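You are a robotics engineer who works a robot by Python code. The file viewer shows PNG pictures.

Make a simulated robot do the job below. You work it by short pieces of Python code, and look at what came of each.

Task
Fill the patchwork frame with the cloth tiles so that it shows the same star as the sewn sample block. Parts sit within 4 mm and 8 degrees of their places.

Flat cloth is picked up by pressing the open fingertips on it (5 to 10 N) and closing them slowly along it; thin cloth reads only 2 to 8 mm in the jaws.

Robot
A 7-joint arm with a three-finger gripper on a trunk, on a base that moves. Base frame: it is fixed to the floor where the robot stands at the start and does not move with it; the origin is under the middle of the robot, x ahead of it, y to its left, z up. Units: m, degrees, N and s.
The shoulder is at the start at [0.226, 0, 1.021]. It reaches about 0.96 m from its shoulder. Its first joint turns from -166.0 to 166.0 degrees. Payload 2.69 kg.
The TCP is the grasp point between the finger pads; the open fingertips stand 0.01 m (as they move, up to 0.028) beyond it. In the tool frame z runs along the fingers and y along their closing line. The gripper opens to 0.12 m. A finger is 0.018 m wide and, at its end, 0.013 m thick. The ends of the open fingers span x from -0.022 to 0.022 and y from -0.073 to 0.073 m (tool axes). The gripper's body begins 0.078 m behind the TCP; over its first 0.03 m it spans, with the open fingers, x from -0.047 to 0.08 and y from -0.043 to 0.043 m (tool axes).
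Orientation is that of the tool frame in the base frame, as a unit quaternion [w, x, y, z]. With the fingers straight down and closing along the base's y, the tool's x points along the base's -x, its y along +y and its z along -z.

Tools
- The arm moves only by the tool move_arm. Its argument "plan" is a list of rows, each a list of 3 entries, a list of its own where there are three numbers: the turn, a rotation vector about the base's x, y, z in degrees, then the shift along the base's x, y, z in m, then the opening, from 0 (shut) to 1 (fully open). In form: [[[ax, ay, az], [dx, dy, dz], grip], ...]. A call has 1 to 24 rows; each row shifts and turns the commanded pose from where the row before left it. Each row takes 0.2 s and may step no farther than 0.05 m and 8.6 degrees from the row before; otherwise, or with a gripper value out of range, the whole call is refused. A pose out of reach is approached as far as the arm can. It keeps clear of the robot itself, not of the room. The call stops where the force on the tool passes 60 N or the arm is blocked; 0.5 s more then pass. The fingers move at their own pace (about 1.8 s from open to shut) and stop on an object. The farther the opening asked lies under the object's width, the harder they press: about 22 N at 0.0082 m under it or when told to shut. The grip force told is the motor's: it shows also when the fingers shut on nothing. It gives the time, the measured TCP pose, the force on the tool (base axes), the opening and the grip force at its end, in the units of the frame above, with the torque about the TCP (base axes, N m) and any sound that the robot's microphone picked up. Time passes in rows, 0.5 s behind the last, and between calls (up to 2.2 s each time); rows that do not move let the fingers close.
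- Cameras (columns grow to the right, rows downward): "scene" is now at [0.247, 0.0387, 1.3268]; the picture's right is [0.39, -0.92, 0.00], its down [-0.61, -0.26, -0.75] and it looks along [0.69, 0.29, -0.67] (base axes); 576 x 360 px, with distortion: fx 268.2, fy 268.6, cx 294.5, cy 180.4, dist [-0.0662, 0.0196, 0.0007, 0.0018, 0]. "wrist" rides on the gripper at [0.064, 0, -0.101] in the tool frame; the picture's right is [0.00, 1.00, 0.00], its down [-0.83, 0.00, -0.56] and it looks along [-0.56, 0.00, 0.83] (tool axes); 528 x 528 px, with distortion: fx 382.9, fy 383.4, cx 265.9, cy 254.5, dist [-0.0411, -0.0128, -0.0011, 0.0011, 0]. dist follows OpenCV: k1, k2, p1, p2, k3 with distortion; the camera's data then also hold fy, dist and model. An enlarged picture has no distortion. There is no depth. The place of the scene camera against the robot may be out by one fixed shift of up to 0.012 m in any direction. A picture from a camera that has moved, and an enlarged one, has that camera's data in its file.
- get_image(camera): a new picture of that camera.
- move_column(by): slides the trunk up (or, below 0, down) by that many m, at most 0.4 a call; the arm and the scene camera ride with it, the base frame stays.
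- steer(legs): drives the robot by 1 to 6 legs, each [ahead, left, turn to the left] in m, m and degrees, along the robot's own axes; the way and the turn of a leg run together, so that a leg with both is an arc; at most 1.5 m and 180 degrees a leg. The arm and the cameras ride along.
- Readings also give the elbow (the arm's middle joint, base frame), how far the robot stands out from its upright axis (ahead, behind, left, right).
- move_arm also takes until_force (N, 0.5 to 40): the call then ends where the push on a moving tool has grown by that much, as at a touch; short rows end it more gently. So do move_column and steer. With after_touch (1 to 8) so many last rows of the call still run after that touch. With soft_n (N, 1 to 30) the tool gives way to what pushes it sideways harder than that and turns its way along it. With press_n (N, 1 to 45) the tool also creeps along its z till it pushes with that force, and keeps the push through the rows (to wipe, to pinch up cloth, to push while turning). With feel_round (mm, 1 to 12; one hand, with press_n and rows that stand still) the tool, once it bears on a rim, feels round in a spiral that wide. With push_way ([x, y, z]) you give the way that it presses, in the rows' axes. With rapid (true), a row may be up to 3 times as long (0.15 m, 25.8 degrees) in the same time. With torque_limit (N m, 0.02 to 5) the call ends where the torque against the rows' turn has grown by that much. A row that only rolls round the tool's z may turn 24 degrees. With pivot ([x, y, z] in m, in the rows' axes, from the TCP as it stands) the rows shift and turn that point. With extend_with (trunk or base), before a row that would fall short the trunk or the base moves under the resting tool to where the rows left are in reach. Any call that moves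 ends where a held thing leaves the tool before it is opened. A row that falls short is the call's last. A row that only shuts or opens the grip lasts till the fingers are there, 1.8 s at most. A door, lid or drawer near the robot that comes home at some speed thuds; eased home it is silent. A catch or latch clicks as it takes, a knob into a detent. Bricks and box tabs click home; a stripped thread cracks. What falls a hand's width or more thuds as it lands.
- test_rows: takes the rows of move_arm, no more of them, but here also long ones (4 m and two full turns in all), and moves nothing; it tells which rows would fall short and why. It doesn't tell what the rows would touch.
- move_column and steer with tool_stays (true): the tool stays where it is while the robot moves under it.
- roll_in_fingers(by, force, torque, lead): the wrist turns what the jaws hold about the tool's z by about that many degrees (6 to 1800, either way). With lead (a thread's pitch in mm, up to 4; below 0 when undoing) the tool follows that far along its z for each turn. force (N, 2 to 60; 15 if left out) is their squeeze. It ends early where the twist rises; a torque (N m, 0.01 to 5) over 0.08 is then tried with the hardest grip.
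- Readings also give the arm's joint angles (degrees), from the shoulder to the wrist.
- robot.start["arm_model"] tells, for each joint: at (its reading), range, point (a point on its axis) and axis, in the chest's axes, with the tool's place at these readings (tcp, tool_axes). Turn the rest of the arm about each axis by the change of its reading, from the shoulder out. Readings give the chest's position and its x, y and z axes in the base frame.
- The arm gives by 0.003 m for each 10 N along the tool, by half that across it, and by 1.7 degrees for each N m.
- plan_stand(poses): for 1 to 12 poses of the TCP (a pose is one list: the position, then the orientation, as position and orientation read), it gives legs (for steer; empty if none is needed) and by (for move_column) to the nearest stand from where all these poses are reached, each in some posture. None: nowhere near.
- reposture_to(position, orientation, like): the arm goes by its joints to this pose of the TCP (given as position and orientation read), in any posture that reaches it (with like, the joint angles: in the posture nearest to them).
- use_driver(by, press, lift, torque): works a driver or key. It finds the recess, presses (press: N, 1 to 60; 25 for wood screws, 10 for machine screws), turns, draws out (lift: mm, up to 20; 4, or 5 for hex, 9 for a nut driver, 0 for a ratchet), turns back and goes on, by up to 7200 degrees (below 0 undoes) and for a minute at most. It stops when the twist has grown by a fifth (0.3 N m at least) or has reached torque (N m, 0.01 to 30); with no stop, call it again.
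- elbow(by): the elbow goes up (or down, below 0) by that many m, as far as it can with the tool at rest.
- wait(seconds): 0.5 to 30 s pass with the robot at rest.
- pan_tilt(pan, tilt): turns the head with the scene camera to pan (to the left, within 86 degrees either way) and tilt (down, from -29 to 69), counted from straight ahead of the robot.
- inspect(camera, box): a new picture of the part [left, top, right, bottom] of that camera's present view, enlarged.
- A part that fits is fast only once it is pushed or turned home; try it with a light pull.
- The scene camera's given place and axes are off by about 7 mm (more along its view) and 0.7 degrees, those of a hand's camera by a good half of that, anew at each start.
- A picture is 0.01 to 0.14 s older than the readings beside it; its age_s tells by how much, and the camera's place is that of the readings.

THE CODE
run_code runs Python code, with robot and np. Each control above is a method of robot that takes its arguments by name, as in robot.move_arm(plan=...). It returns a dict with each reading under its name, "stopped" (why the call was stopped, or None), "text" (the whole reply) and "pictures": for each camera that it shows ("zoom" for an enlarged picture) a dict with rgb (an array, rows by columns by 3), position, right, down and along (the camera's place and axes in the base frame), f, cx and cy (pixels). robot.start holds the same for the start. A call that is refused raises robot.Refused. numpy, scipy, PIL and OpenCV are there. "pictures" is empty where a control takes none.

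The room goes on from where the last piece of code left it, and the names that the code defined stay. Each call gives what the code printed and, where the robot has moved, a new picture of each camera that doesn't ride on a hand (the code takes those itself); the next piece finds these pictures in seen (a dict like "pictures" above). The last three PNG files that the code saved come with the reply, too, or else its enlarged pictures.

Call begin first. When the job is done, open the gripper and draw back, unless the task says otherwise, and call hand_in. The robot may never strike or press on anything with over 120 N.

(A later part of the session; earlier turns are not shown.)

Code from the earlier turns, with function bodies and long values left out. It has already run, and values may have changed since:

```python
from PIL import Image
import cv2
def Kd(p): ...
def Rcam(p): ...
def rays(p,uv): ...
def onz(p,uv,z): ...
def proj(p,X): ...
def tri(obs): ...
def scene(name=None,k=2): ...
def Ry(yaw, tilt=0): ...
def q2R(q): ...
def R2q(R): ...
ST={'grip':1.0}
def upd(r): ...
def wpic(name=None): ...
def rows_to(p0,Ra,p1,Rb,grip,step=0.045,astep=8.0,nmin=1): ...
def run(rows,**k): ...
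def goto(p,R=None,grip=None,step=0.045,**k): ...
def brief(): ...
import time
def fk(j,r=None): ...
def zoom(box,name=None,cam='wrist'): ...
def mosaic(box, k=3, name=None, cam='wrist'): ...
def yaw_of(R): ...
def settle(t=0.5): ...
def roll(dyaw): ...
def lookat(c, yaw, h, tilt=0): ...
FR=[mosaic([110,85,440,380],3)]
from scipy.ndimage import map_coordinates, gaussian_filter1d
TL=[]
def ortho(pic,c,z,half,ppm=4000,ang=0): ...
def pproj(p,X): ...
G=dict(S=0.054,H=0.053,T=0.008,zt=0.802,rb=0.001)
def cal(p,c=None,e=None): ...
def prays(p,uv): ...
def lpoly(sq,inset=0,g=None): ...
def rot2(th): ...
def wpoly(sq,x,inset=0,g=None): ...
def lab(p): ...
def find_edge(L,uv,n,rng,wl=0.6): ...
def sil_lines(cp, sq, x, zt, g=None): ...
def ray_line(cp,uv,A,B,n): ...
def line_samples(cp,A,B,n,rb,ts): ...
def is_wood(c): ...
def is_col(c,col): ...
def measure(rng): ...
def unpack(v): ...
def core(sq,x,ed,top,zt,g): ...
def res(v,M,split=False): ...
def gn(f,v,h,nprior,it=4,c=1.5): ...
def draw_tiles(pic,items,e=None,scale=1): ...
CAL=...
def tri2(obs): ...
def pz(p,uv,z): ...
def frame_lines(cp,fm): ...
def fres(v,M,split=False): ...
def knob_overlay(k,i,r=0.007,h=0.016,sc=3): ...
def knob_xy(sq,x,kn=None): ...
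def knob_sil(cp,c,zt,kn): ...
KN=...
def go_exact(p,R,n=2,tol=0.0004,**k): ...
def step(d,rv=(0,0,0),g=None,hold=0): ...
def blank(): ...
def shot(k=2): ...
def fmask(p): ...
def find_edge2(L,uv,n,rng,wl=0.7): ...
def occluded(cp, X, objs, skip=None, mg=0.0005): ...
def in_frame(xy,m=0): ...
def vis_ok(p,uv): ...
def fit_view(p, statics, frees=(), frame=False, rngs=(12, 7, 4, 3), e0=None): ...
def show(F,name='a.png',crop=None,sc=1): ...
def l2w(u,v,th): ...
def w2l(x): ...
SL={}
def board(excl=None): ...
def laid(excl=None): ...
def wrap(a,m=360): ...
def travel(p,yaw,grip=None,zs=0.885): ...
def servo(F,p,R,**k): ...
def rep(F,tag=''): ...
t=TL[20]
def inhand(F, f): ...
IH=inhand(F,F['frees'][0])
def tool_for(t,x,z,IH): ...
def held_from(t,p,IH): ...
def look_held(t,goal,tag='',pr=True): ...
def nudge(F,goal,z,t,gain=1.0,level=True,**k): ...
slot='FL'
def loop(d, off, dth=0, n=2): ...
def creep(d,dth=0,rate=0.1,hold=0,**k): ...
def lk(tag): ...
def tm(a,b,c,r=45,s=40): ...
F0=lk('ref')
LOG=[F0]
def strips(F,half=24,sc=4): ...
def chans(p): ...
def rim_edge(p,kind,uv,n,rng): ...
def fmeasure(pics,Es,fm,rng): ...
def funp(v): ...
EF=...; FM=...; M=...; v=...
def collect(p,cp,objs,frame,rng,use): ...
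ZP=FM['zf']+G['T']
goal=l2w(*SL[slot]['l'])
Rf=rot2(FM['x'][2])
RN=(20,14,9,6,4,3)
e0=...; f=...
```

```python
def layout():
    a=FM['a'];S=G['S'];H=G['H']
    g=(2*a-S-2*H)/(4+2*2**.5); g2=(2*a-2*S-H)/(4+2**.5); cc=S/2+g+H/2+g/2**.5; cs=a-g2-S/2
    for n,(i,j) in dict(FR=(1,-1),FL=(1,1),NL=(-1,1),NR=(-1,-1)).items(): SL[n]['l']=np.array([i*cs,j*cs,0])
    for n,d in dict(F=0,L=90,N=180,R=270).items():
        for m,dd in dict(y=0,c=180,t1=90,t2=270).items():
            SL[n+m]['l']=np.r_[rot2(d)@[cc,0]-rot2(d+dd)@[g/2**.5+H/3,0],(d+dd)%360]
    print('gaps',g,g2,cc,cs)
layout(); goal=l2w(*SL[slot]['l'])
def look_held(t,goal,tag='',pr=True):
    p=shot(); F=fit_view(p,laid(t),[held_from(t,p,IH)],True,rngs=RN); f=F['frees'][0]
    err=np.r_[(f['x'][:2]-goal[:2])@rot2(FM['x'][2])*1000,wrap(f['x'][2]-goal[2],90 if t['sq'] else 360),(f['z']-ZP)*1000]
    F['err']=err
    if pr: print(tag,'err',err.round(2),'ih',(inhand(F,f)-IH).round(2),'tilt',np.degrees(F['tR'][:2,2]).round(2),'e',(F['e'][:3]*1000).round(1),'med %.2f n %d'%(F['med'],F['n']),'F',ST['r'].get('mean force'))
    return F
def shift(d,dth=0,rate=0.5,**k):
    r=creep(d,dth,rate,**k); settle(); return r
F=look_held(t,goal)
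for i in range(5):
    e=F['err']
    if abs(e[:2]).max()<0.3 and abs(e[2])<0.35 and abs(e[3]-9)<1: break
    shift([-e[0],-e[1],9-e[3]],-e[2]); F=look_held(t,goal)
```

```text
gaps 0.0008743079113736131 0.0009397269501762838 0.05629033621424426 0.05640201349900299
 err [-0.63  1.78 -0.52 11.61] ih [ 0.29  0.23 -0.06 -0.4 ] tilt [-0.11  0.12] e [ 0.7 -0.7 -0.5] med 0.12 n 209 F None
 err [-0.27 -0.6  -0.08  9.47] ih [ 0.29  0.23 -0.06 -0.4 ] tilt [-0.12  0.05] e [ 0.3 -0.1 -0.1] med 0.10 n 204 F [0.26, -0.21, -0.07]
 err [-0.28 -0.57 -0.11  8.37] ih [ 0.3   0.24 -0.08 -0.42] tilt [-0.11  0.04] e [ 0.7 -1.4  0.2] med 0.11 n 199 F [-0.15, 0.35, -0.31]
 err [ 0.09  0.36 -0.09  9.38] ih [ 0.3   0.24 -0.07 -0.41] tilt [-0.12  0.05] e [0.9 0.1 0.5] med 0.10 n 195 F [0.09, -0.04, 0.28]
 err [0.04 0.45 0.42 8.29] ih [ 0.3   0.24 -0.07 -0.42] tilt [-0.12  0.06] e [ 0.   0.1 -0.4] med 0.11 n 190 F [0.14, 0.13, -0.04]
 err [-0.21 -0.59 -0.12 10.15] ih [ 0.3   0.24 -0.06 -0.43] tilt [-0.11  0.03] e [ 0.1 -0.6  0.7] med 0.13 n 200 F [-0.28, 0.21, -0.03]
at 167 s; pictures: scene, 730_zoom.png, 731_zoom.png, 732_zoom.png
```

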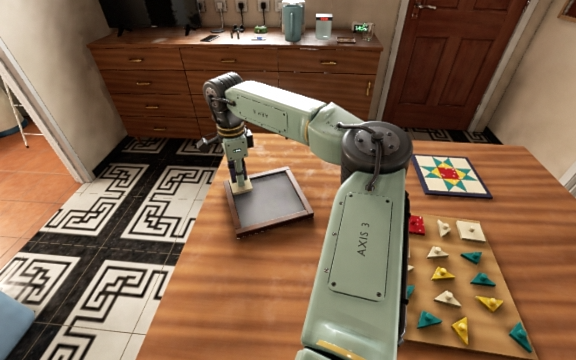

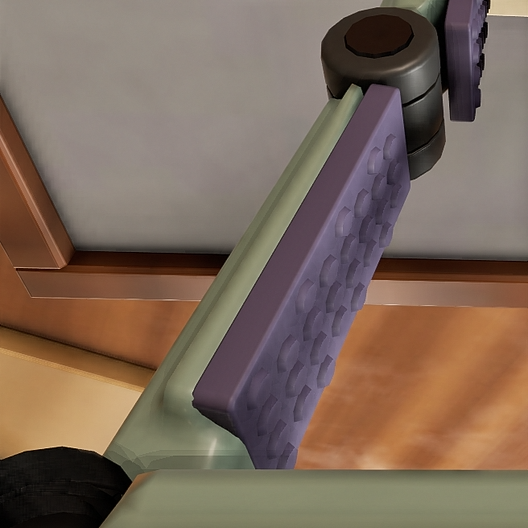

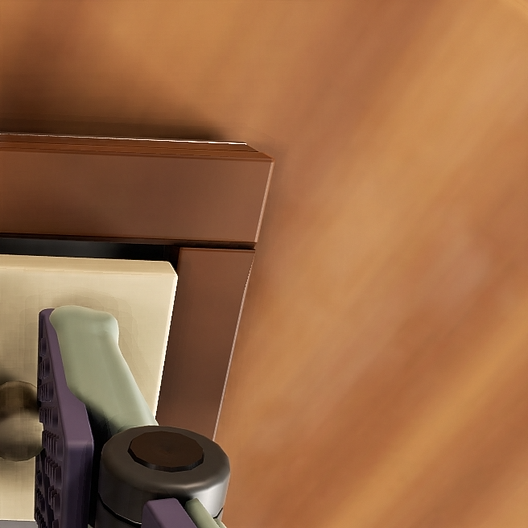

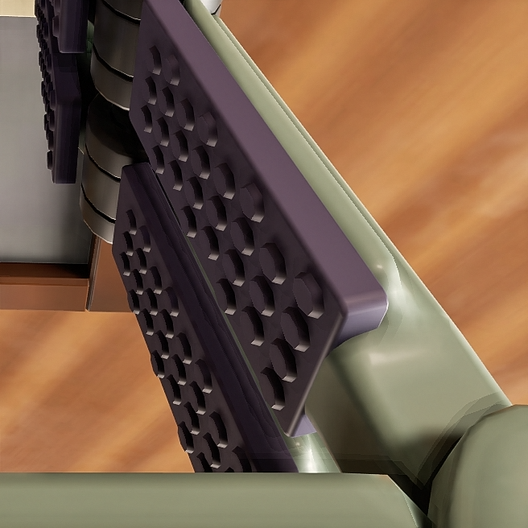

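```python
for dz in (3,3,2):
    shift([0,0,-dz],until_force=3); F=look_held(t,goal); print(ST['r']['stopped'])
for i in range(6):
    if ST['r']['mean force'][2]>1.2: break
    shift([0,0,-0.7]); F=look_held(t,goal)
show(F,'a.png',crop=(300,100,900,650));
```

```text
err [-0.26 -0.46 -0.13  5.96] ih [ 0.32  0.26 -0.1  -0.46] tilt [-0.11  0.05] e [ 0.4 -0.4 -1.1] med 0.11 n 193 F [0.32, 0.01, 0.06]
None
 err [ 0.5  -0.07 -0.12  4.21] ih [ 0.31  0.26 -0.06 -0.43] tilt [-0.13 -0.  ] e [-0.3 -0.3 -0.8] med 0.13 n 181 F [-0.27, -1.32, 0.49]
None
 err [ 0.42 -0.99 -0.02  1.54] ih [-0.9   0.25 -0.13 -0.34] tilt [-0.12  0.03] e [0.7 0.  0.2] med 0.13 n 181 F [-0.65, -0.3, -0.03]
None
 err [ 0.38 -1.22 -0.01  0.72] ih [-1.19  0.25 -0.12 -0.36] tilt [-0.11  0.06] e [ 0.  -1.  -0.1] med 0.12 n 183 F [0.66, -0.22, 0.12]
 err [ 0.39 -1.23 -0.02  0.69] ih [-1.19  0.24 -0.12 -0.37] tilt [-0.12  0.06] e [ 0.  -1.  -0.1] med 0.13 n 181 F [0.1, -0.12, 0.14]
 err [ 0.09 -1.73 -0.11  0.55] ih [-1.19  0.22 -0.09 -0.42] tilt [-0.17  0.05] e [ 0.1 -1.  -0.1] med 0.13 n 175 F [0.16, 0.91, 2.54]
at 175 s; pictures: scene, a.png
```

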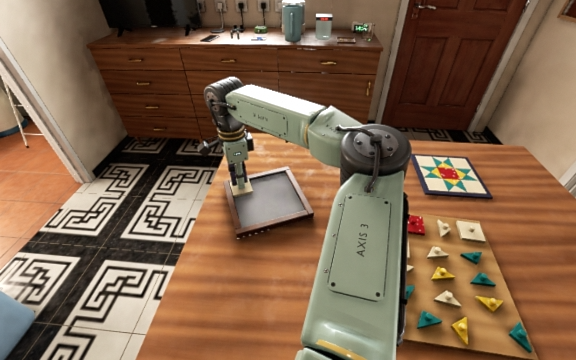

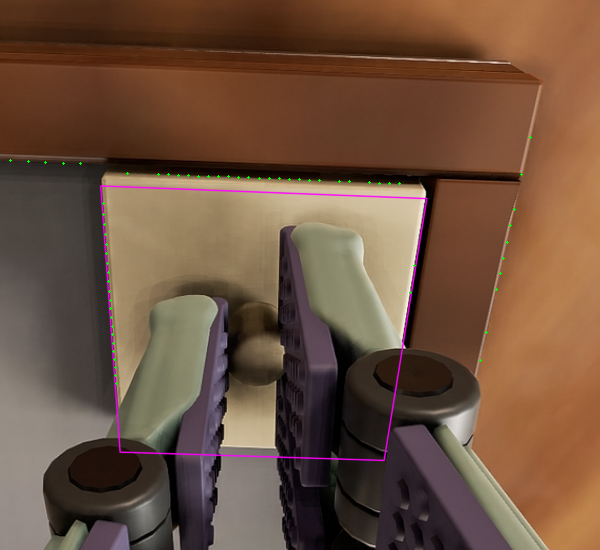

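```python
def inside(xy,t,mg=0):
    P=wpoly(t['sq'],t['x']); T=np.roll(P,-1,0)-P; N=np.c_[T[:,1],-T[:,0]]/np.linalg.norm(T,axis=1)[:,None]
    return ((xy[:,None,:]-P)*N).sum(2).max(1)<mg
def collect(p,cp,objs,frame,rng,use):
    M=[]; L=lab(p)
    for t in use:
        if (np.r_[t['x'][:2],t['z']]-cp['position'])@cp['along']<0.06 or np.linalg.norm(t['x'][:2]-cp['position'][:2])>0.24: continue
        for e,(A,B,n,top) in enumerate(sil_lines(cp,t['sq'],t['x'],t['z'])):
            X,uv,nn=line_samples(cp,A,B,n,G['rb'],np.linspace(0.03,0.97,int(np.linalg.norm(B-A)/(0.001 if t.get('free') else 0.0025))))
            ok=vis_ok(p,uv)
            if ok.sum()<2: continue
            ok&=~occluded(cp,X,objs,t)
            if frame and not top and t['z']<ZP+0.0085:
                xy=X[:,:2]+n[:2]*0.008; ok&=in_frame(xy)
                for o in objs:
                    if o is not t and o['z']<ZP+0.0085: ok&=~inside(xy,o,0.002)
            if ok.sum()<2: continue
            q,s,ci,co=find_edge2(L,uv[ok],nn[ok],min(rng,t.get('rng',99))); g=(s>1.5)&is_col(ci,t['col'])
            if g.sum()>=2: M.append(('t',t,e,top,q[g]))
    if frame:
        for kind,side,vis,A,B,n,rb in frame_lines(cp,FM):
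            if not vis: continue
            X,uv,nn=line_samples(cp,A,B,n,rb,np.linspace(-0.06,1.06,64) if kind=='out' else np.linspace(0.02,0.98,56))
            ok=vis_ok(p,uv)&((X-cp['position'])@cp['along']>0.05)
            if ok.sum()<3: continue
            ok&=~occluded(cp,X,objs,mg=0.0015 if kind=='fl' else 0.0005)
            if kind!='out':
                X2=X+n*0.003; X2[:,2]=FM['zf']; ok&=~occluded(cp,X2,objs,mg=0.0015)
            if ok.sum()<3: continue
            q,g=rim_edge(p,kind,uv[ok],nn[ok],rng)
            if g.sum()>=3: M.append(('f',(A,B,n,rb),kind,side,q[g]))
    return M
_hf=held_from
def held_from(t,p,IH): return dict(_hf(t,p,IH),rng=6)
F=look_held(t,goal)
print([(m[2],m[3],len(o),round(float(np.median(o)),2)) for m,o in zip(F['M'],F['o'])])
show(F,'a.png',crop=(300,100,900,650));
```

```text
err [ 0.06 -0.19 -0.07  0.51] ih [ 0.32  0.26 -0.02 -0.4 ] tilt [-0.16  0.06] e [-0.  -1.1 -0.1] med 0.13 n 183 F [0.16, 0.91, 2.54]
[(0, np.True_, 2, 0.35), (2, np.True_, 40, 0.01), (3, np.True_, 8, -0.05), ('out', 0, 12, 0.1), ('fl', 0, 7, 0.5), ('in', 1, 20, -0.09), ('fl', 2, 15, 0.12), ('out', 3, 43, -0.18), ('fl', 3, 36, -0.25)]
at 175 s; pictures: a.png
```

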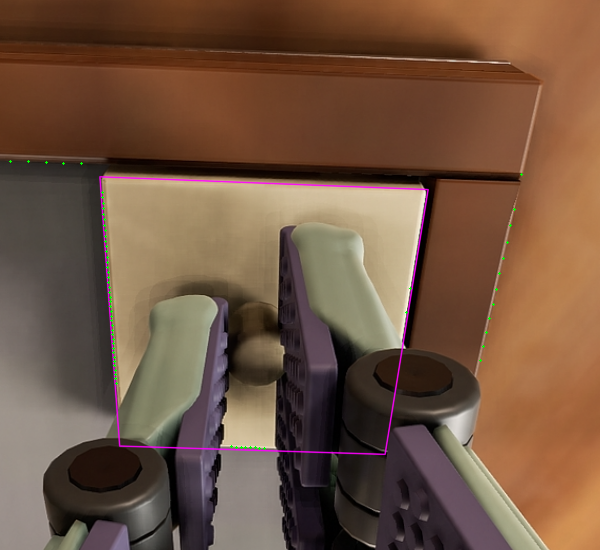

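```python
def look_free(t,tag='',sig=(0.001,2,0.0002),pr=True):
    p=shot(); F=fit_view(p,laid(t),[dict(t,sig=sig,rng=9)],True,rngs=RN); f=F['frees'][0]
    g=l2w(*SL[t['slot']]['l']); F['err']=np.r_[(f['x'][:2]-g[:2])@Rf*1000,wrap(f['x'][2]-g[2],90 if t['sq'] else 360),(f['z']-ZP)*1000]
    if pr: print(tag,'err',F['err'].round(2),'e',(F['e'][:3]*1000).round(1),'med %.2f n %d'%(F['med'],F['n']),[(m[2],len(o)) for m,o in zip(F['M'],F['o']) if m[1] is f],'F',ST['r'].get('mean force'))
    return F
f=F['frees'][0]; t.update(x=f['x'].copy(),z=f['z'],on='frame',slot=slot)
step([0,0,0],g=0.16); settle(); brief()
F=look_free(t,'open',sig=(0.001,2,0.001))
shift([0,0,14],rate=3); F=look_free(t,'up',sig=(0.001,2,0.001))
shift([0,0,36],rate=12); F=look_free(t,'up2',sig=(0.001,2,0.001))
show(F,'a.png',sc=0.7);
```

```text
t 176.5 p [0.9687, 0.6946, 0.8362] F [0.2, -0.2, 0.5] w 0.0188 ff 0.1 j [19.0, 99.2, -93.9, 77.0, -80.0, 88.4, -59.5] elb [0.8011, 0.3779, 1.078]
open err [-0.21 -0.15 -0.04  0.28] e [ 0.8 -0.5  0.1] med 0.16 n 192 [(0, 3), (2, 25), (3, 20)] F [0.63, 0.2, -0.59]
up err [-0.31 -0.12 -0.05  0.39] e [-0.5 -0.  -0.6] med 0.12 n 205 [(0, 6), (2, 26), (3, 21)] F [-0.29, 0.43, -0.28]
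up2 err [-0.27 -0.06  0.01  0.45] e [0.6 0.1 0.5] med 0.11 n 244 [(0, 12), (2, 41), (3, 23)] F [-0.2, 0.16, 0.27]
at 180 s; pictures: scene, a.png
```

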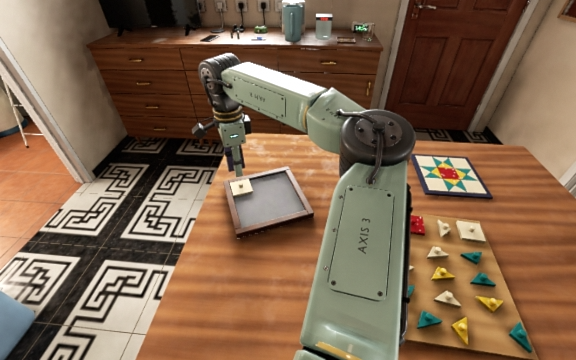

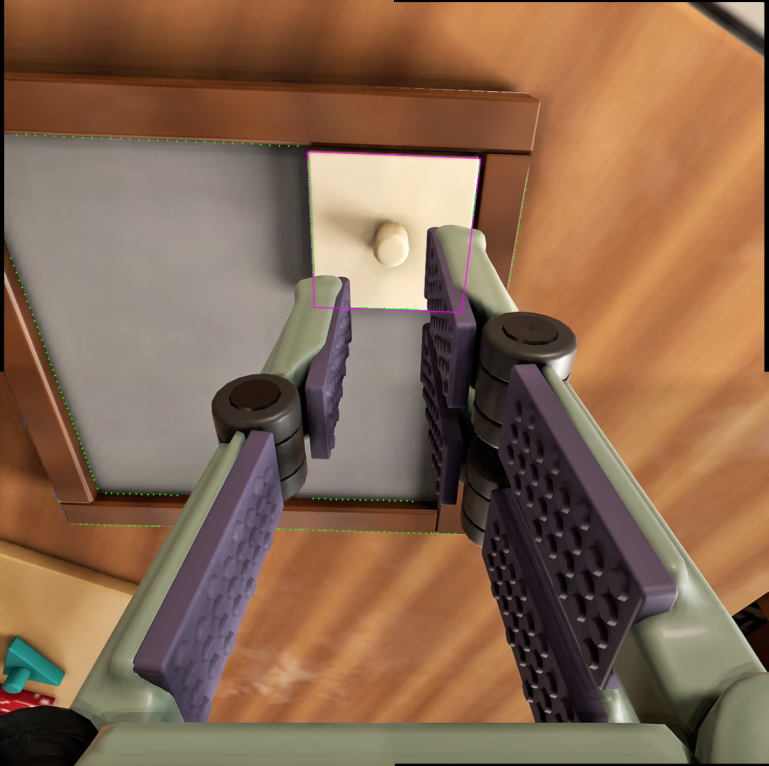

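```python
FM['a']*=1.0025; FM['b']*=1.0025; layout()
F=look_free(t,'rescaled'); t['x']=F['frees'][0]['x'].copy(); t['z']=ZP
def sep(P,Q):
    best=-9
    for A,B in ((P,Q),(Q,P)):
        T=np.roll(A,-1,0)-A; N=np.c_[T[:,1],-T[:,0]]/np.linalg.norm(T,axis=1)[:,None]
        best=max(best,((B[None]-A[:,None])*N[:,None]).sum(2).min(1).max())
    return best
def clear(t,x):
    P=wpoly(t['sq'],x); c=[(FM['a']-np.abs((P-FM['x'][:2])@Rf).max(),'rim')]
    c+=[(sep(P,wpoly(o['sq'],o['x'])),o['slot']) for o in laid(t) if np.linalg.norm(o['x'][:2]-x[:2])<0.085]
    return sorted((round(float(a*1000),2),b) for a,b in c)
def finger_clear(t,tp,yaw,w=0.010):
    R=Ry(yaw)[:2,:2]; best=99
    for o in laid(t):
        k=(knob_xy(o['sq'],o['x'])-tp[:2])@R
        for hx,y0,y1 in ((0.009,-w/2-0.0135,-w/2),(0.022,w/2,w/2+0.0135)):
            d=np.hypot(max(abs(k[0])-hx,0),max(y0-k[1],k[1]-y1,0))-KN['r']; best=min(best,d*1000)
    return round(float(best),2)
def best_pose(t,goal,cap,reach):
    best=None
    for du in np.arange(-reach,reach+1e-6,reach/8):
        for dv in np.arange(-reach,reach+1e-6,reach/8):
            x=goal+np.r_[Rf@[du,dv]/1000,0]; s=min(clear(t,x)[0][0],cap)-0.25*np.hypot(du,dv)
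            if best is None or s>best[0]: best=(s,x,np.array([du,dv]))
    return best[1],best[2]
KT=np.array([-0.0003,0.0009])
def pick(t,yaw=None):
    global IH
    if yaw is None:
        yaw=wrap(t['x'][2],90)-90 if t['sq'] else wrap(t['x'][2]+90+145)-145
    kp=knob_xy(t['sq'],t['x'])-Ry(yaw)[:2,:2]@KT; zg=G['zt']+0.0277
    travel(np.r_[kp,0.848],yaw,grip=0.18)
    def lk():
        F=fit_view(shot(),board(),rngs=(16,10,6,4,3)); e=np.r_[(F['tp'][:2]-kp)@Rf*1000,wrap(yaw_of(F['tR'])-yaw),(F['tp'][2]-zg)*1000]
        print(' pick err',e.round(2),'e',(F['e'][:3]*1000).round(1),'med %.2f n %d'%(F['med'],F['n']),ST['r'].get('mean force'))
        assert F['med']<0.5 and F['n']>12 and abs(F['e'][:3]).max()<0.005,'bad board fit'
        return F,e
    F,e=lk()
    shift([-e[0],-e[1],0],-e[2],rate=2); shift([0,0,-e[3]+0.3],rate=3,until_force=4); F,e=lk()
    for i in range(3):
        if abs(e[:2]).max()<0.9 and -0.8<e[3]<0.8: break
        shift([-0.8*e[0],-0.8*e[1],-0.8*e[3]],rate=1,until_force=4); F,e=lk()
    ih0=inhand(F,t)
    step([0,0,0],g=0.02); settle(); assert 0.008<ST['r']['width']<0.012,ST['r']['width']
    k=F['tp']+F['tR']@np.r_[KT,ih0[2]/1000]; x=t['x'].copy(); x[:2]+=k[:2]-knob_xy(t['sq'],x)
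    F=fit_view(shot(),board(t),[dict(t,x=x,sig=(0.001,4,0.0002))],rngs=(12,8,5,4,3),e0=F['e']); f=F['frees'][0]; IH=inhand(F,f)
    print(' grasp',ih0.round(2),'->',IH.round(2),'w',ST['r']['width'],'med %.2f'%F['med'],[(m[2],len(o),round(float(np.median(abs(o))),1)) for m,o in zip(F['M'],F['o']) if m[1] is f])
    t['on']='hand'; ST['Fg']=F
    run([[[0,0,0],[0,0,0.004],ST['grip']]]*2+[[[0,0,0],[0,0,0.01],ST['grip']]]*2)
    return F
def lookh(t,goal,tag,upd_ih=False):
    global IH
    F=look_held(t,goal,pr=False); f=F['frees'][0]; F['cl']=clear(t,f['x']); F['fc']=finger_clear(t,F['tp'],yaw_of(F['tR'])); d=inhand(F,f)-IH
    print(' ',tag,F['err'].round(2),'dih',d.round(2),'cl',F['cl'][:2],'fc',F['fc'],'med %.2f n %d'%(F['med'],F['n']),'F',ST['r'].get('mean force'))
    ST['F']=F
    assert F['med']<0.6 and F['n']>40 and abs(F['e'][:3]).max()<0.005,'bad frame fit'
    if upd_ih: IH=IH+d*[1,1,0,1]
    return F
def hover(t,slot,yaw=None):
    t['slot']=slot; goal=l2w(*SL[slot]['l'])
    hx,off=best_pose(t,goal,1.8,2.0)
    y=hx[2]-IH[3]
    y=yaw+wrap(y-yaw,90) if t['sq'] else wrap(y+135)-135
    pp=np.r_[knob_xy(t['sq'],hx),ZP+0.019]-Ry(y)@IH[:3]/1000
    travel(pp,y); print(slot,'yaw %.1f'%y,'hover offset',off,clear(t,hx)[:3],ST['r']['joint angles'])
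    F=lookh(t,goal,'arrive',True); need=min(0.9,clear(t,hx)[0][0]-0.5)
    for i in range(10):
        e=F['err']-np.r_[off,0,11.5]
        if i>0 and F['cl'][0][0]>=need and F['fc']>0.6 and abs(e[2])<0.7 and abs(e[3])<1.5 and abs(e[:2]).max()<1.2: return F
        gn_=1 if i==0 else 0.7
        shift([-gn_*e[0],-gn_*e[1],-e[3] if abs(e[3])>1.0 else 0],-e[2]*gn_ if abs(e[2])>0.3 else 0,rate=1.5,until_force=4); F=lookh(t,goal,'hover',True)
    raise RuntimeError('hover')
def lower(t,F,goal=None):
    goal=l2w(*SL[t['slot']]['l']) if goal is None else goal
    shift([0,0,-(F['err'][3]-6)],rate=1,until_force=3); F=lookh(t,goal,'in')
    if F['err'][3]>8.2 or ST['r']['mean force'][2]>2.5:
        shift([0,0,5],rate=2); raise RuntimeError('landed on something')
    e=F['err']; shift([-0.7*e[0],-0.7*e[1],-(e[3]-1.3)],rate=1,until_force=3); F=lookh(t,goal,'low')
    for i in range(7):
        e=F['err']
        if e[3]>3.5 and ST['r']['mean force'][2]>2: shift([0,0,3],rate=2); raise RuntimeError('stuck')
        tol=0.35+0.05*i
        if abs(e[:2]).max()<tol and abs(e[2])<0.5 and e[3]<2.2: break
        shift([-0.7*e[0] if abs(e[0])>0.25 else 0,-0.7*e[1] if abs(e[1])>0.25 else 0,-(e[3]-1) if e[3]>1.8 else 0],-0.8*e[2] if abs(e[2])>0.35 else 0,until_force=4); F=lookh(t,goal,'trim')
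    for i in range(5):
        if ST['r']['mean force'][2]>1.0 or F['err'][3]<0.3: break
        shift([0,0,-max(0.6,F['err'][3])]); F=lookh(t,goal,'down')
    return F
def release(t,F):
    f=F['frees'][0]; assert F['err'][3]<1.0
    t.update(x=f['x'].copy(),z=ZP,on='frame')
    step([0,0,0],g=0.15); settle()
    shift([0,0,12],rate=2); shift([0,0,33],rate=11)
    F=look_free(t,'  laid'); t['x']=F['frees'][0]['x'].copy(); print('  clear',clear(t,t['x'])[:4]); ST['F']=F
    return F
def do(i,slot,yaw=None,pyaw=None):
    t=TL[i]; assert t['on']=='board' and t['col']==SL[slot]['col'] and t['sq']==SL[slot]['sq'] and all(o['slot']!=slot for o in laid())
    pick(t,pyaw); F=hover(t,slot,yaw); F=lower(t,F); return release(t,F)
t0=time.time()
F=do(8,'FR',yaw=-55); show(F,'a.png',sc=0.6); print(time.time()-t0)
```

```text
gaps 0.000936519314443973 0.0010181882127955528 0.0563965377222928 0.05653595525248081
rescaled err [-0.27 -0.04 -0.05  0.62] e [0.6 0.5 0.8] med 0.12 n 238 [(0, 8), (2, 41), (3, 24)] F [-0.2, 0.16, 0.27]
 pick err [-0.87 -0.58  0.37 17.98] e [ 0.4 -0.4 -0.4] med 0.16 n 173 [-0.07, -0.07, 0.02]
 pick err [-0.72 -1.34 -0.12  0.8 ] e [-0.5  1.2 -0.2] med 0.09 n 196 [-0.42, 0.33, -0.19]
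 pick err [-0.35 -0.4  -0.12  0.87] e [ 1.2  0.8 -0.3] med 0.11 n 189 [0.08, -0.04, -0.23]
 pick err [ 0.01  0.54 -0.12 -0.12] e [ 0.2 -0.2  0.2] med 0.10 n 184 [0.2, -0.16, -0.06]
 grasp [  -0.58    1.27   27.58 -179.88] -> [ -0.53   1.01  27.37 178.12] w 0.01 med 0.06 [(0, 52, 0.0), (1, 40, 0.1), (2, 8, 0.1), (3, 23, 0.0)]
FR yaw -52.8 hover offset [-0.75  0.75] [(1.77, 'rim')] [26.0, 99.6, -92.5, 69.9, -79.9, 91.0, -73.2]
  arrive [ 0.43 -2.3  -0.4  18.84] dih [ 0.09  0.02 -0.1  -0.11] cl [(-1.48, 'rim')] fc 86.99 med 0.10 n 209 F [0.06, -0.19, -0.32]
  hover [-1.24  1.27  0.08 11.58] dih [ 0.02  0.02 -0.13 -0.02] cl [(2.22, 'rim')] fc 83.36 med 0.14 n 207 F [-0.08, -0.2, -0.15]
  in [-1.74  1.72  0.11  5.72] dih [ 0.  -0.  -0.1  0. ] cl [(2.68, 'rim')] fc 82.92 med 0.15 n 193 F [0.0, 0.28, -0.03]
  low [-0.18 -0.1   0.1   1.08] dih [-0.07 -0.04  0.08  0.02] cl [(0.87, 'rim')] fc 84.73 med 0.09 n 186 F [-0.15, 0.02, -0.06]
  down [-0.17  0.06  0.08  0.25] dih [-0.02  0.   -0.06 -0.02] cl [(1.04, 'rim')] fc 84.61 med 0.13 n 185 F [0.41, 0.54, -0.68]
  laid err [-0.99  1.24  0.96 -0.09] e [ 1.1 -0.8 -1.5] med 0.09 n 215 [(0, 52), (1, 39), (2, 13), (3, 12)] F [0.69, 0.08, 0.55]
  clear [(1.55, 'rim')]
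100.33405590057373
at 208 s; pictures: scene, a.png
```

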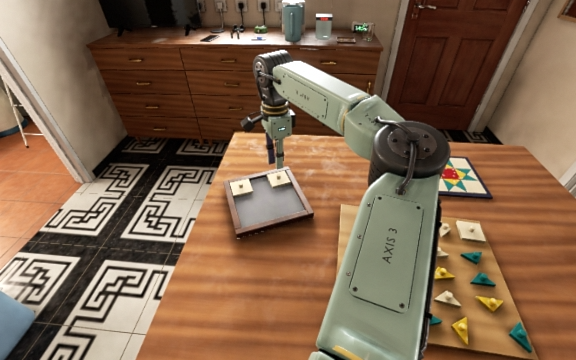

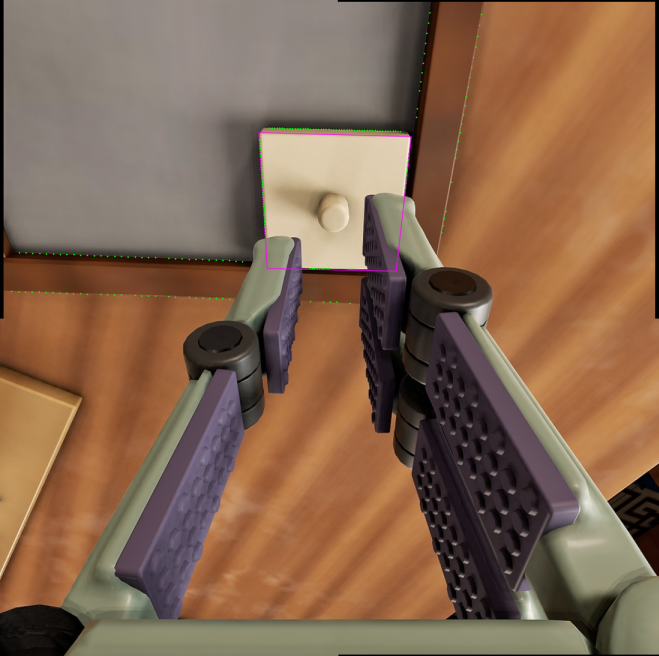

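```python
def survey(yaws=(-55,-145,35),h=0.13):
    P=[]
    step([0,0,0.03],g=1.0)
    for y in yaws:
        pp,RR=lookat(np.r_[FM['x'][:2],ZP],y,h,0); pp[:2]+=rot2(y)@[0.012,0]
        travel(pp,y); p=mosaic([40,20,490,420],3); 
        m=np.zeros(p['rgb'].shape[:2],np.uint8); K,d=Kd(p['raw'])
        for Q in ([(-20,205),(80,205),(92,265),(-20,400)],[(550,170),(462,172),(448,235),(428,290),(500,410),(550,410)]):
            cv2.fillPoly(m,[np.round(cv2.undistortPoints(np.array(Q,float).reshape(-1,1,2),K,d).reshape(-1,2)*p['f']+[p['cx'],p['cy']]).astype(np.int32)],1)
        m[p['rgb'].max(2)==0]=1; p['mask']=cv2.dilate(m,np.ones((15,15))); P.append(p)
    return P
def bundle(P,geom=False,rngs=(9,6,4,3),zfree=False):
    global ZP,Rf
    L=laid(); nE=len(P); Es=np.array([fit_view(p,L,[],True,rngs=(26,18,12,8,5))['e'] for p in P])
    for rng in rngs:
        MM=[collect(p,cal(p,CAL,e),L,True,rng,L) for p,e in zip(P,Es)]
        v0=np.r_[FM['a'],FM['b'],FM['zr'],ZP,Es.ravel(),np.array([np.r_[t['x'],t['z']-ZP] for t in L]).ravel()]
        def up(v):
            fm=dict(FM,a=v[0],b=v[1],zr=v[2]); return fm,v[3],v[4:4+6*nE].reshape(-1,6),v[4+6*nE:].reshape(-1,4)
        idx={id(t):i for i,t in enumerate(L)}
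        def rs(v,split=False):
            fm,zp,es,xs=up(v); out=[]
            for p,e,M in zip(P,es,MM):
                cp=cal(p,CAL,e); fl={(l[0],l[1]):l[3:] for l in frame_lines(cp,fm)}
                for m in M:
                    if m[0]=='t':
                        x=xs[idx[id(m[1])]]; A,B,n=core(m[1]['sq'],x[:3],m[2],m[3],zp+x[3],G); out.append((ray_line(cp,m[4],A,B,n)-G['rb'])/(0.00015 if m[3] else 0.0003))
                    else:
                        A,B,n,rb=fl[m[2],m[3]]; out.append((ray_line(cp,m[4],A,B,n)-rb)/0.00025)
            if split: return out
            return np.concatenate(out+[(v[:4]-v0[:4])/(0.001 if geom else 1e-6),(es/np.r_[[0.001]*3,[0.0025]*3]).ravel(),((xs[:,:3]-v0[4+6*nE:].reshape(-1,4)[:,:3])/[0.002,0.002,3]).ravel(),xs[:,3]/(0.003 if zfree else 1e-5)])
        h=np.r_[[1e-6]*(4+6*nE),[1e-6,1e-6,1e-3,1e-6]*len(L)]
        v,f=gn(rs,v0,h,len(v0),it=1,c=1.0); fm,ZP,Es,xs=up(v); FM.update(fm)
        for t,x in zip(L,xs): t['x']=x[:3].copy(); t['z']=ZP+x[3]
    print('bundle med %.2f'%np.median(abs(f)),{k:round(float(FM[k])*1000,2) for k in('a','b','zr','zf')},'ZP',round(ZP*1000,2))
    return [dict(p=p,cp=cal(p,CAL,e),objs=[dict(t,free=True) for t in L],M=M,o=[np.zeros(len(m[4])) for m in M]) for p,e,M in zip(P,Es,MM)]
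def table():
    for t in laid():
        g=l2w(*SL[t['slot']]['l']); print(t['slot'],np.r_[(t['x'][:2]-g[:2])@Rf*1000,wrap(t['x'][2]-g[2],90 if t['sq'] else 360),(t['z']-ZP)*1000].round(2),clear(t,t['x'])[:2])
SV=survey(); B=bundle(SV,True); layout(); table()
show(B[1],'a.png',sc=0.65);
```

```text
bundle med 0.12 {'a': 84.78, 'b': 100.76, 'zr': 806.79, 'zf': 799.42} ZP 808.7
gaps 0.0008217855158785776 0.0008734855014555668 0.05620067487673052 0.05628893227269624
FR [-1.12  1.27  0.99  0.  ] [(1.52, 'rim')]
FL [-0.02 -0.51 -0.12 -0.  ] [(0.83, 'rim')]
at 221 s; pictures: scene, a.png
```

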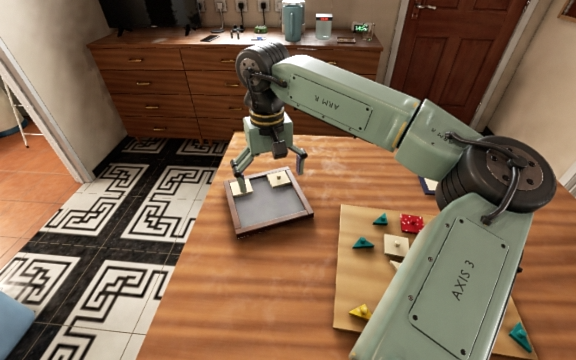

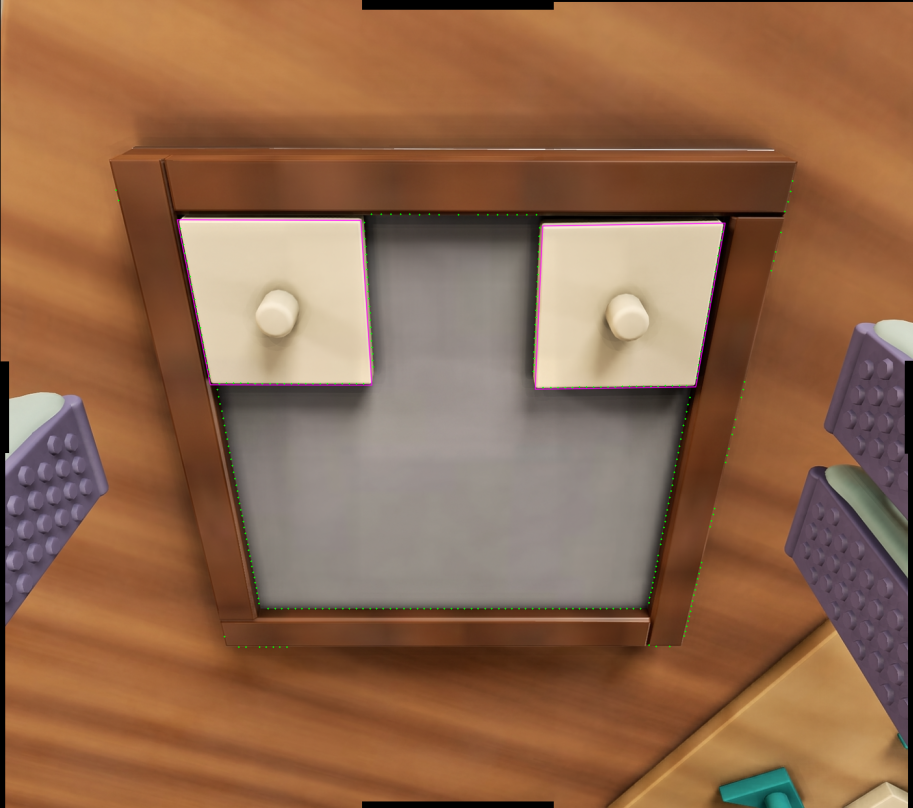

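```python
def layout():
    a=FM['a'];S=G['S'];H=G['H']; cs=a-0.0005-S/2; cc=a-0.0005-H/2-0.0005
    for n,(i,j) in dict(FR=(1,-1),FL=(1,1),NL=(-1,1),NR=(-1,-1)).items(): SL[n]['l']=np.array([i*cs,j*cs,0])
    for n,d in dict(F=0,L=90,N=180,R=270).items():
        for m,dd in dict(y=0,c=180,t1=90,t2=270).items():
            SL[n+m]['l']=np.r_[rot2(d)@[cc,0]-rot2(d+dd)@[(0.0005 if m in 'yc' else 0.0009)+H/3,0],(d+dd)%360]
layout()
def regrasp(t,yaw):
    global IH
    kp=knob_xy(t['sq'],t['x'])-Ry(yaw)[:2,:2]@KT; zg=ZP+0.0277
    travel(np.r_[kp,ZP+0.045],yaw,grip=0.16)
    def lk():
        F=fit_view(shot(),laid(),[],True,rngs=RN); e=np.r_[(F['tp'][:2]-kp)@Rf*1000,wrap(yaw_of(F['tR'])-yaw),(F['tp'][2]-zg)*1000]
        print(' regrasp err',e.round(2),'fc',finger_clear(t,F['tp'],yaw_of(F['tR']),0.019),'e',(F['e'][:3]*1000).round(1),'med %.2f n %d'%(F['med'],F['n']),ST['r'].get('mean force'))
        assert F['med']<0.6 and F['n']>40
        return F,e
    F,e=lk()
    for i in range(4):
        if abs(e[:2]).max()<0.7: break
        shift([-0.8*e[0],-0.8*e[1],0],-e[2],rate=2); F,e=lk()
    shift([0,0,-e[3]+0.3],rate=2,until_force=3); F,e=lk()
    for i in range(3):
        if abs(e[:2]).max()<0.8 and -0.8<e[3]<1.0: break
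        shift([-0.7*e[0],-0.7*e[1],-0.8*e[3]],rate=1,until_force=3); F,e=lk()
    ih0=inhand(F,t)
    step([0,0,0],g=0.02); settle(); assert 0.008<ST['r']['width']<0.012,ST['r']['width']
    k=F['tp']+F['tR']@np.r_[KT,ih0[2]/1000]; x=t['x'].copy(); x[:2]+=k[:2]-knob_xy(t['sq'],x)
    F=fit_view(shot(),laid(t),[dict(t,x=x,sig=(0.001,4,0.0002))],True,rngs=(10,8,5,4,3),e0=F['e']); f=F['frees'][0]; IH=inhand(F,f)
    print(' grasp',ih0.round(2),'->',IH.round(2),'med %.2f'%F['med'],[(m[2],len(o),round(float(np.median(abs(o))),1)) for m,o in zip(F['M'],F['o']) if m[1] is f])
    t['on']='hand'
    shift([0,0,1.3]); return lookh(t,l2w(*SL[t['slot']]['l']),'held')
def fz(): return ST['r']['mean force'][2]
def trim(t,F,goal=None):
    goal=l2w(*SL[t['slot']]['l']) if goal is None else goal
    for i in range(8):
        e=F['err']
        if e[3]>3.5 and fz()>2: shift([0,0,3],rate=2); raise RuntimeError('stuck')
        tol=0.35+0.05*i
        if abs(e[:2]).max()<tol and abs(e[2])<0.5 and e[3]<2.2: break
        shift([-0.7*e[0] if abs(e[0])>0.25 else 0,-0.7*e[1] if abs(e[1])>0.25 else 0,-(e[3]-1) if e[3]>1.8 else 0],-0.8*e[2] if abs(e[2])>0.35 else 0,until_force=4); F=lookh(t,goal,'trim')
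    for i in range(7):
        if fz()>1.5: break
        shift([0,0,-max(0.5,F['err'][3] if i==0 else 0)])
    return lookh(t,goal,'down')
def lower(t,F,goal=None):
    goal=l2w(*SL[t['slot']]['l']) if goal is None else goal
    shift([0,0,-(F['err'][3]-6)],rate=1,until_force=3); F=lookh(t,goal,'in')
    if F['err'][3]>8.2 or fz()>2.5:
        shift([0,0,5],rate=2); raise RuntimeError('landed on something')
    e=F['err']; shift([-0.7*e[0],-0.7*e[1],-(e[3]-1.3)],rate=1,until_force=3); F=lookh(t,goal,'low')
    return trim(t,F,goal)
def release(t,F,dbg=False):
    f=F['frees'][0]; assert F['err'][3]<1.2
    t.update(x=f['x'].copy(),z=ZP,on='frame')
    run([[[0,0,0],[0,0,0],g] for g in np.linspace(0.03,0.15,13)]); ST['grip']=0.15; settle()
    if dbg: look_free(t,'  open')
    shift([0,0,12],rate=2); shift([0,0,33],rate=11)
    F=look_free(t,'  laid'); t['x']=F['frees'][0]['x'].copy(); print('  clear',clear(t,t['x'])[:4]); ST['F']=F
    return F
t=TL[8]
F=regrasp(t,-144); F=trim(t,F); F=release(t,F,True); show(F,'a.png',sc=0.6);
```

```text
regrasp err [-0.43 -1.97  0.25 17.02] fc 82.91 e [-0.2 -1.7 -0.1] med 0.17 n 185 [-0.01, 0.06, 0.07]
 regrasp err [ 0.29  0.06 -0.24 17.  ] fc 80.9 e [ 1.  -1.3 -1.4] med 0.19 n 181 [-0.16, 0.43, 0.06]
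 regrasp err [ 0.74  0.59 -0.22  0.26] fc 80.38 e [-0.2 -1.5 -1.2] med 0.17 n 174 [-0.02, 0.24, 0.24]
 grasp [ -1.06   1.39  27.96 -89.52] -> [ -1.01   0.68  27.94 -90.55] med 0.10 [(0, 38, 0.0), (1, 11, 0.1), (2, 17, 0.0)]
  held [-1.32  2.35 -0.04  1.11] dih [ 0.02  0.01 -0.02 -0.  ] cl [(1.8, 'rim')] fc 84.87 med 0.13 n 214 F [0.21, -0.42, -0.2]
  trim [-0.81  0.94 -0.05  0.88] dih [ 0.02  0.01 -0.02 -0.02] cl [(1.29, 'rim')] fc 86.28 med 0.10 n 215 F [-0.16, -0.27, -0.26]
  trim [-0.23 -0.31 -0.06  0.79] dih [ 0.01  0.01 -0.01 -0.03] cl [(0.16, 'rim')] fc 87.53 med 0.07 n 213 F [-0.21, 0.13, -0.35]
  down [-1.33 -0.33 -0.01 -0.05] dih [ 0.04  0.04 -0.02 -0.01] cl [(0.17, 'rim')] fc 87.47 med 0.08 n 212 F [-0.29, 1.1, 1.95]
  open err [-1.36 -0.34  0.01 -0.02] e [ 1.  -0.7 -0.4] med 0.12 n 208 [(0, 28), (1, 19), (2, 12)] F [-0.01, -0.27, 0.27]
  laid err [-1.34 -0.33 -0.04  0.08] e [1.1 0.2 0.5] med 0.13 n 243 [(0, 37), (1, 22), (2, 17)] F [-0.26, 0.15, -0.01]
  clear [(0.15, 'rim')]
at 248 s; pictures: scene, a.png
```

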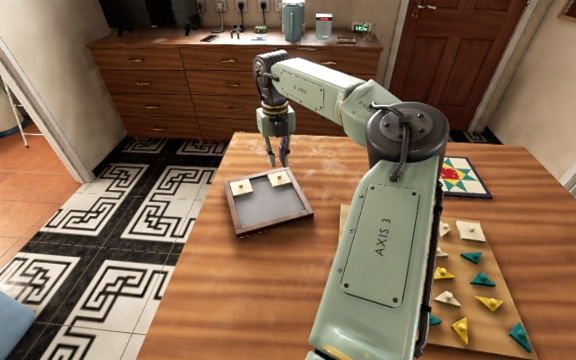

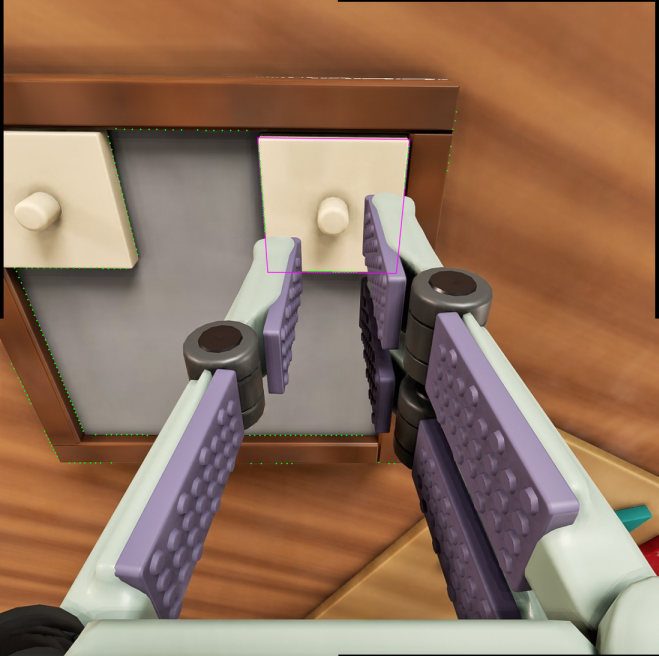

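```python
def touch(F=None):
    for i in range(8):
        if fz()>1.0: break
        shift([0,0,-max(0.5,F['err'][3] if (i==0 and F) else 0)])
    for i in range(4):
        if fz()<5.5: break
        shift([0,0,0.4])
def trim(t,F,goal=None,nmax=9):
    goal=l2w(*SL[t['slot']]['l']) if goal is None else goal
    for i in range(nmax):
        e=F['err']
        if e[3]>2.5 and fz()>2: shift([0,0,3],rate=2); raise RuntimeError('stuck')
        tol=0.35+0.04*i
        if abs(e[:2]).max()<tol and abs(e[2])<0.5+0.03*i and fz()>0.9: break
        if abs(e[:2]).max()>=tol or abs(e[2])>=0.5:
            shift([-0.7*e[0] if abs(e[0])>0.25 else 0,-0.7*e[1] if abs(e[1])>0.25 else 0,0],-0.8*e[2] if abs(e[2])>0.35 else 0,until_force=5)
        touch(F if e[3]>0.5 else None); F=lookh(t,goal,'trim')
    return F
F=regrasp(t,-144); F=trim(t,F); F=release(t,F); show(F,'a.png',sc=0.5);
```

```text
regrasp err [ 0.93 -1.65 -0.18 15.63] fc 84.6 e [ 0.  -0.7 -0.4] med 0.14 n 183 [-0.43, 0.01, 0.05]
 regrasp err [ 0.26 -0.44 -0.18 15.71] fc 83.38 e [ 0.4 -0.8 -1.5] med 0.13 n 186 [-0.06, 0.28, 0.03]
 regrasp err [-0.38 -0.38 -0.17  0.47] fc 83.31 e [ 0.3 -1.6 -0.7] med 0.20 n 175 [-0.23, -0.08, -0.03]
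 grasp [  0.2    0.51  28.17 -90.59] -> [  0.01   1.04  28.12 -90.7 ] med 0.10 [(0, 40, 0.0), (1, 7, 0.0), (2, 24, 0.0)]
  held [-0.9  -0.33 -0.05  1.25] dih [-0.02  0.01 -0.02 -0.05] cl [(0.14, 'rim')] fc 87.33 med 0.09 n 216 F [-0.45, -0.14, 0.03]
  trim [-0.63 -0.23 -0.1  -0.09] dih [ 0.11  0.13 -0.07 -0.1 ] cl [(0.22, 'rim')] fc 86.96 med 0.10 n 213 F [-0.29, 0.25, 2.12]
  trim [-0.23 -0.3  -0.11 -0.11] dih [ 0.11  0.14 -0.07 -0.11] cl [(0.15, 'rim')] fc 87.04 med 0.11 n 219 F [0.42, 0.02, 2.78]
  laid err [-0.16 -0.28 -0.12  0.09] e [-0.4 -1.2 -1.2] med 0.14 n 239 [(0, 39), (1, 21), (2, 18)] F [0.35, 0.05, -0.1]
  clear [(0.17, 'rim')]
at 273 s; pictures: scene, a.png
```

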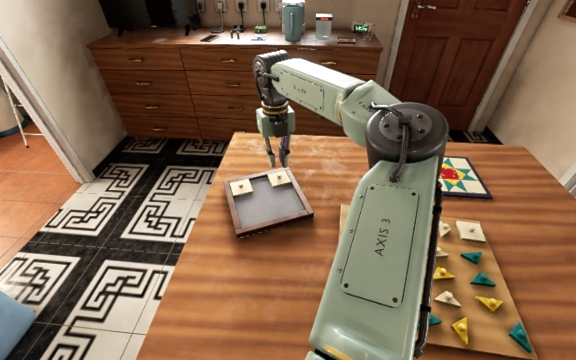

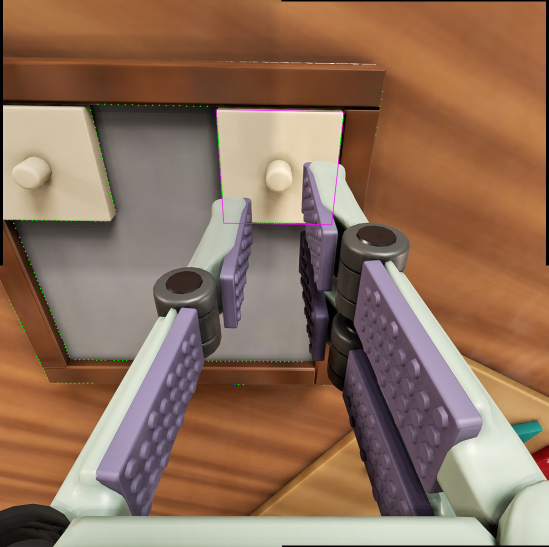

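```python
t=TL[20]; F=regrasp(t,-144); F=trim(t,F); F=release(t,F)
F=do(14,'NL',yaw=-55); show(F,'a.png',sc=0.5);
```

```text
regrasp err [ 2.81  0.89 -0.06 15.16] fc 85.56 e [ 1.6 -0.1 -0.5] med 0.14 n 154 [0.03, 0.23, -0.09]
 regrasp err [ 1.33 -0.18  0.45 15.17] fc 84.47 e [ 1.6 -0.3 -0.2] med 0.12 n 150 [-0.26, 0.11, -0.31]
 regrasp err [ 0.44  0.14 -0.06 15.18] fc 84.84 e [-0.8 -0.8 -0.4] med 0.12 n 147 [0.38, -0.14, -0.03]
 regrasp err [ 0.31  0.53 -0.09  0.04] fc 85.22 e [ 0.5 -1.7 -0.3] med 0.19 n 142 [-0.1, 0.08, -0.25]
 grasp [ -0.58   1.47  27.74 179.24] -> [ -0.54   0.92  27.68 177.73] med 0.12 [(1, 40, 0.1), (2, 9, 0.0), (3, 22, 0.1)]
  held [-0.37 -0.41 -1.63  0.92] dih [ 0.01  0.   -0.   -0.01] cl [(0.1, 'rim')] fc 89.66 med 0.12 n 187 F [0.23, -0.4, -0.27]
  trim [-0.5  -0.61 -0.5  -0.29] dih [ 0.03 -0.02  0.01  0.05] cl [(0.76, 'rim')] fc 89.38 med 0.09 n 189 F [0.26, -0.41, 1.8]
  trim [-0.3  -0.45 -0.53 -0.17] dih [ 0.05  0.    0.01 -0.4 ] cl [(0.55, 'rim')] fc 89.54 med 0.12 n 193 F [0.47, 0.01, 2.33]
  trim [-0.25 -0.29 -0.04  0.07] dih [ 0.11  0.01 -0.01 -0.49] cl [(0.73, 'rim')] fc 89.65 med 0.12 n 184 F [0.19, -0.15, 2.32]
  laid err [-0.06 -0.14  0.01 -0.02] e [ 0.6 -0.4 -1.3] med 0.08 n 225 [(1, 39), (2, 22), (3, 16)] F [0.31, -0.19, -0.43]
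  clear [(0.55, 'rim')]
 pick err [ 1.73 -0.47  0.   15.02] e [0.2 0.4 0.7] med 0.12 n 267 [-0.06, 0.07, 0.26]
 pick err [-0.82 -0.64 -0.   -0.48] e [-0.1 -0.4  0. ] med 0.12 n 262 [0.08, -0.4, 0.19]
 grasp [ 0.81  1.18 27.22 90.  ] -> [ 0.81  0.87 27.11 91.48] w 0.0104 med 0.08 [(0, 25, 0.0), (1, 52, 0.0), (2, 38, 0.1), (3, 9, 0.2)]
NL yaw -56.2 hover offset [ 1.25 -1.25] [(1.75, 'rim')] [34.7, 104.3, -91.1, 104.4, -76.5, 85.4, -44.8]
  arrive [ 0.17 -1.62 -0.1  17.94] dih [ 0.02  0.02 -0.12  0.03] cl [(0.62, 'rim')] fc 89.52 med 0.09 n 312 F [-0.18, 0.07, -0.53]
  hover [ 1.72 -1.76 -0.12 10.97] dih [ 0.01 -0.01 -0.14 -0.02] cl [(2.16, 'rim')] fc 87.97 med 0.11 n 290 F [-0.08, 0.07, -0.55]
  in [ 2.8  -2.01 -0.06  5.68] dih [-0.1   0.03 -0.07  0.05] cl [(2.48, 'rim')] fc 86.92 med 0.11 n 226 F [0.17, 0.71, 0.18]
  low [ 1.08 -0.26 -0.11  2.14] dih [-0.1   0.02 -0.08  0.01] cl [(0.71, 'rim')] fc 88.69 med 0.10 n 216 F [-0.18, -0.33, -0.24]
  trim [ 0.28  0.47 -0.03  0.07] dih [-0.01  0.06 -0.11  0.1 ] cl [(0.01, 'rim')] fc 89.55 med 0.11 n 209 F [0.89, -0.09, 1.66]
  trim [-0.6   0.32  0.01  0.21] dih [-0.02  0.08 -0.12  0.1 ] cl [(-0.1, 'rim')] fc 90.47 med 0.10 n 212 F [0.67, 0.47, 2.46]
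  trim [-0.58  0.29  0.01  0.18] dih [-0.03  0.09 -0.12  0.09] cl [(-0.09, 'rim')] fc 90.46 med 0.10 n 211 F [0.52, 0.68, 2.32]
  trim [-0.28  0.16  0.01  0.22] dih [-0.04  0.1  -0.13  0.06] cl [(0.22, 'rim')] fc 90.11 med 0.12 n 219 F [-1.22, -0.23, 2.94]
  laid err [ 0.26 -0.34 -0.48  0.06] e [ 0.7 -0.  -0.5] med 0.13 n 260 [(0, 21), (2, 40), (3, 21)] F [-0.01, -0.22, -0.17]
  clear [(0.53, 'rim')]
at 335 s; pictures: scene, a.png
```

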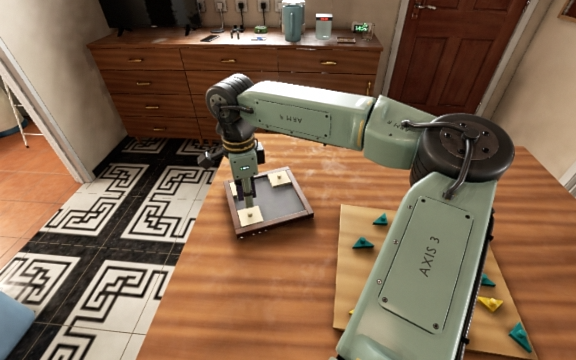

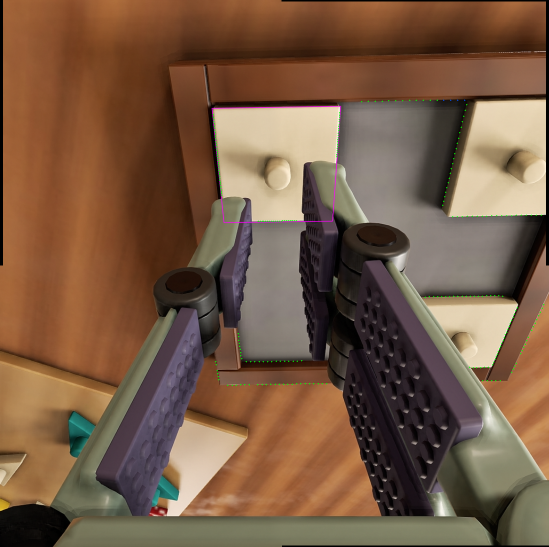

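```python
assert len(laid())==3
F=do(16,'NR',yaw=35,pyaw=-85); show(F,'a.png',sc=0.5);
```

```text
pick err [ 0.85 -0.13 -0.22 16.19] e [1.6 0.1 0.1] med 0.10 n 97 [-0.01, 0.34, 0.1]
 pick err [ 0.88  0.07 -0.22  0.63] e [ 0.8 -1.2 -0.2] med 0.10 n 93 [0.13, 0.01, 0.13]
 grasp [-0.76 -0.05 28.33 88.36] -> [-0.83  0.9  28.1  87.05] w 0.0105 med 0.04 [(0, 22, 0.0), (1, 52, 0.0), (2, 40, 0.1), (3, 9, 0.1)]
NR yaw 38.2 hover offset [1.25 1.25] [(1.75, 'rim')] [43.2, 97.5, -86.5, 97.6, -81.9, 92.7, -153.5]
  arrive [ 3.67  0.69  0.12 18.77] dih [ 0.1  -0.05 -0.06 -0.03] cl [(1.14, 'rim')] fc 82.59 med 0.22 n 349 F [-0.27, -0.25, -0.41]
  hover [ 0.42  1.8   0.13 10.89] dih [ 0.03  0.   -0.1   0.  ] cl [(0.86, 'rim')] fc 85.89 med 0.22 n 328 F [-0.41, -0.24, -0.25]
  hover [ 0.08  0.82  0.   10.85] dih [ 0.01 -0.03 -0.11 -0.12] cl [(0.58, 'rim')] fc 86.14 med 0.22 n 328 F [0.13, 0.05, -0.38]
  hover [ 1.46  1.41  0.12 10.67] dih [-0.01  0.03 -0.09  0.1 ] cl [(1.85, 'rim')] fc 84.83 med 0.26 n 338 F [0.01, 0.23, -0.19]
  in [1.24 1.34 0.06 6.08] dih [ 0.19  0.   -0.21 -0.05] cl [(1.72, 'rim')] fc 84.84 med 0.18 n 288 F [-0.02, -0.12, -0.11]
  low [ 0.76 -0.11  0.04  1.15] dih [ 0.18  0.02 -0.19 -0.07] cl [(0.37, 'rim')] fc 85.24 med 0.17 n 282 F [0.13, 0.31, -0.14]
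  trim [ 0.93 -0.13 -0.06  0.47] dih [ 0.01  0.02 -0.12 -0.19] cl [(0.34, 'rim')] fc 85.25 med 0.17 n 276 F [0.2, -0.1, 1.47]
  trim [ 0.29  0.15 -0.14  0.46] dih [ 0.02  0.02 -0.12 -0.25] cl [(0.59, 'rim')] fc 85.93 med 0.15 n 278 F [1.27, 0.49, 2.73]
  laid err [-0.44  0.41 -0.11  0.36] e [ 0.5 -0.4  0.2] med 0.25 n 298 [(0, 13), (2, 40), (3, 22)] F [-0.51, 0.12, 0.06]
  clear [(0.01, 'rim')]
at 371 s; pictures: scene, a.png
```

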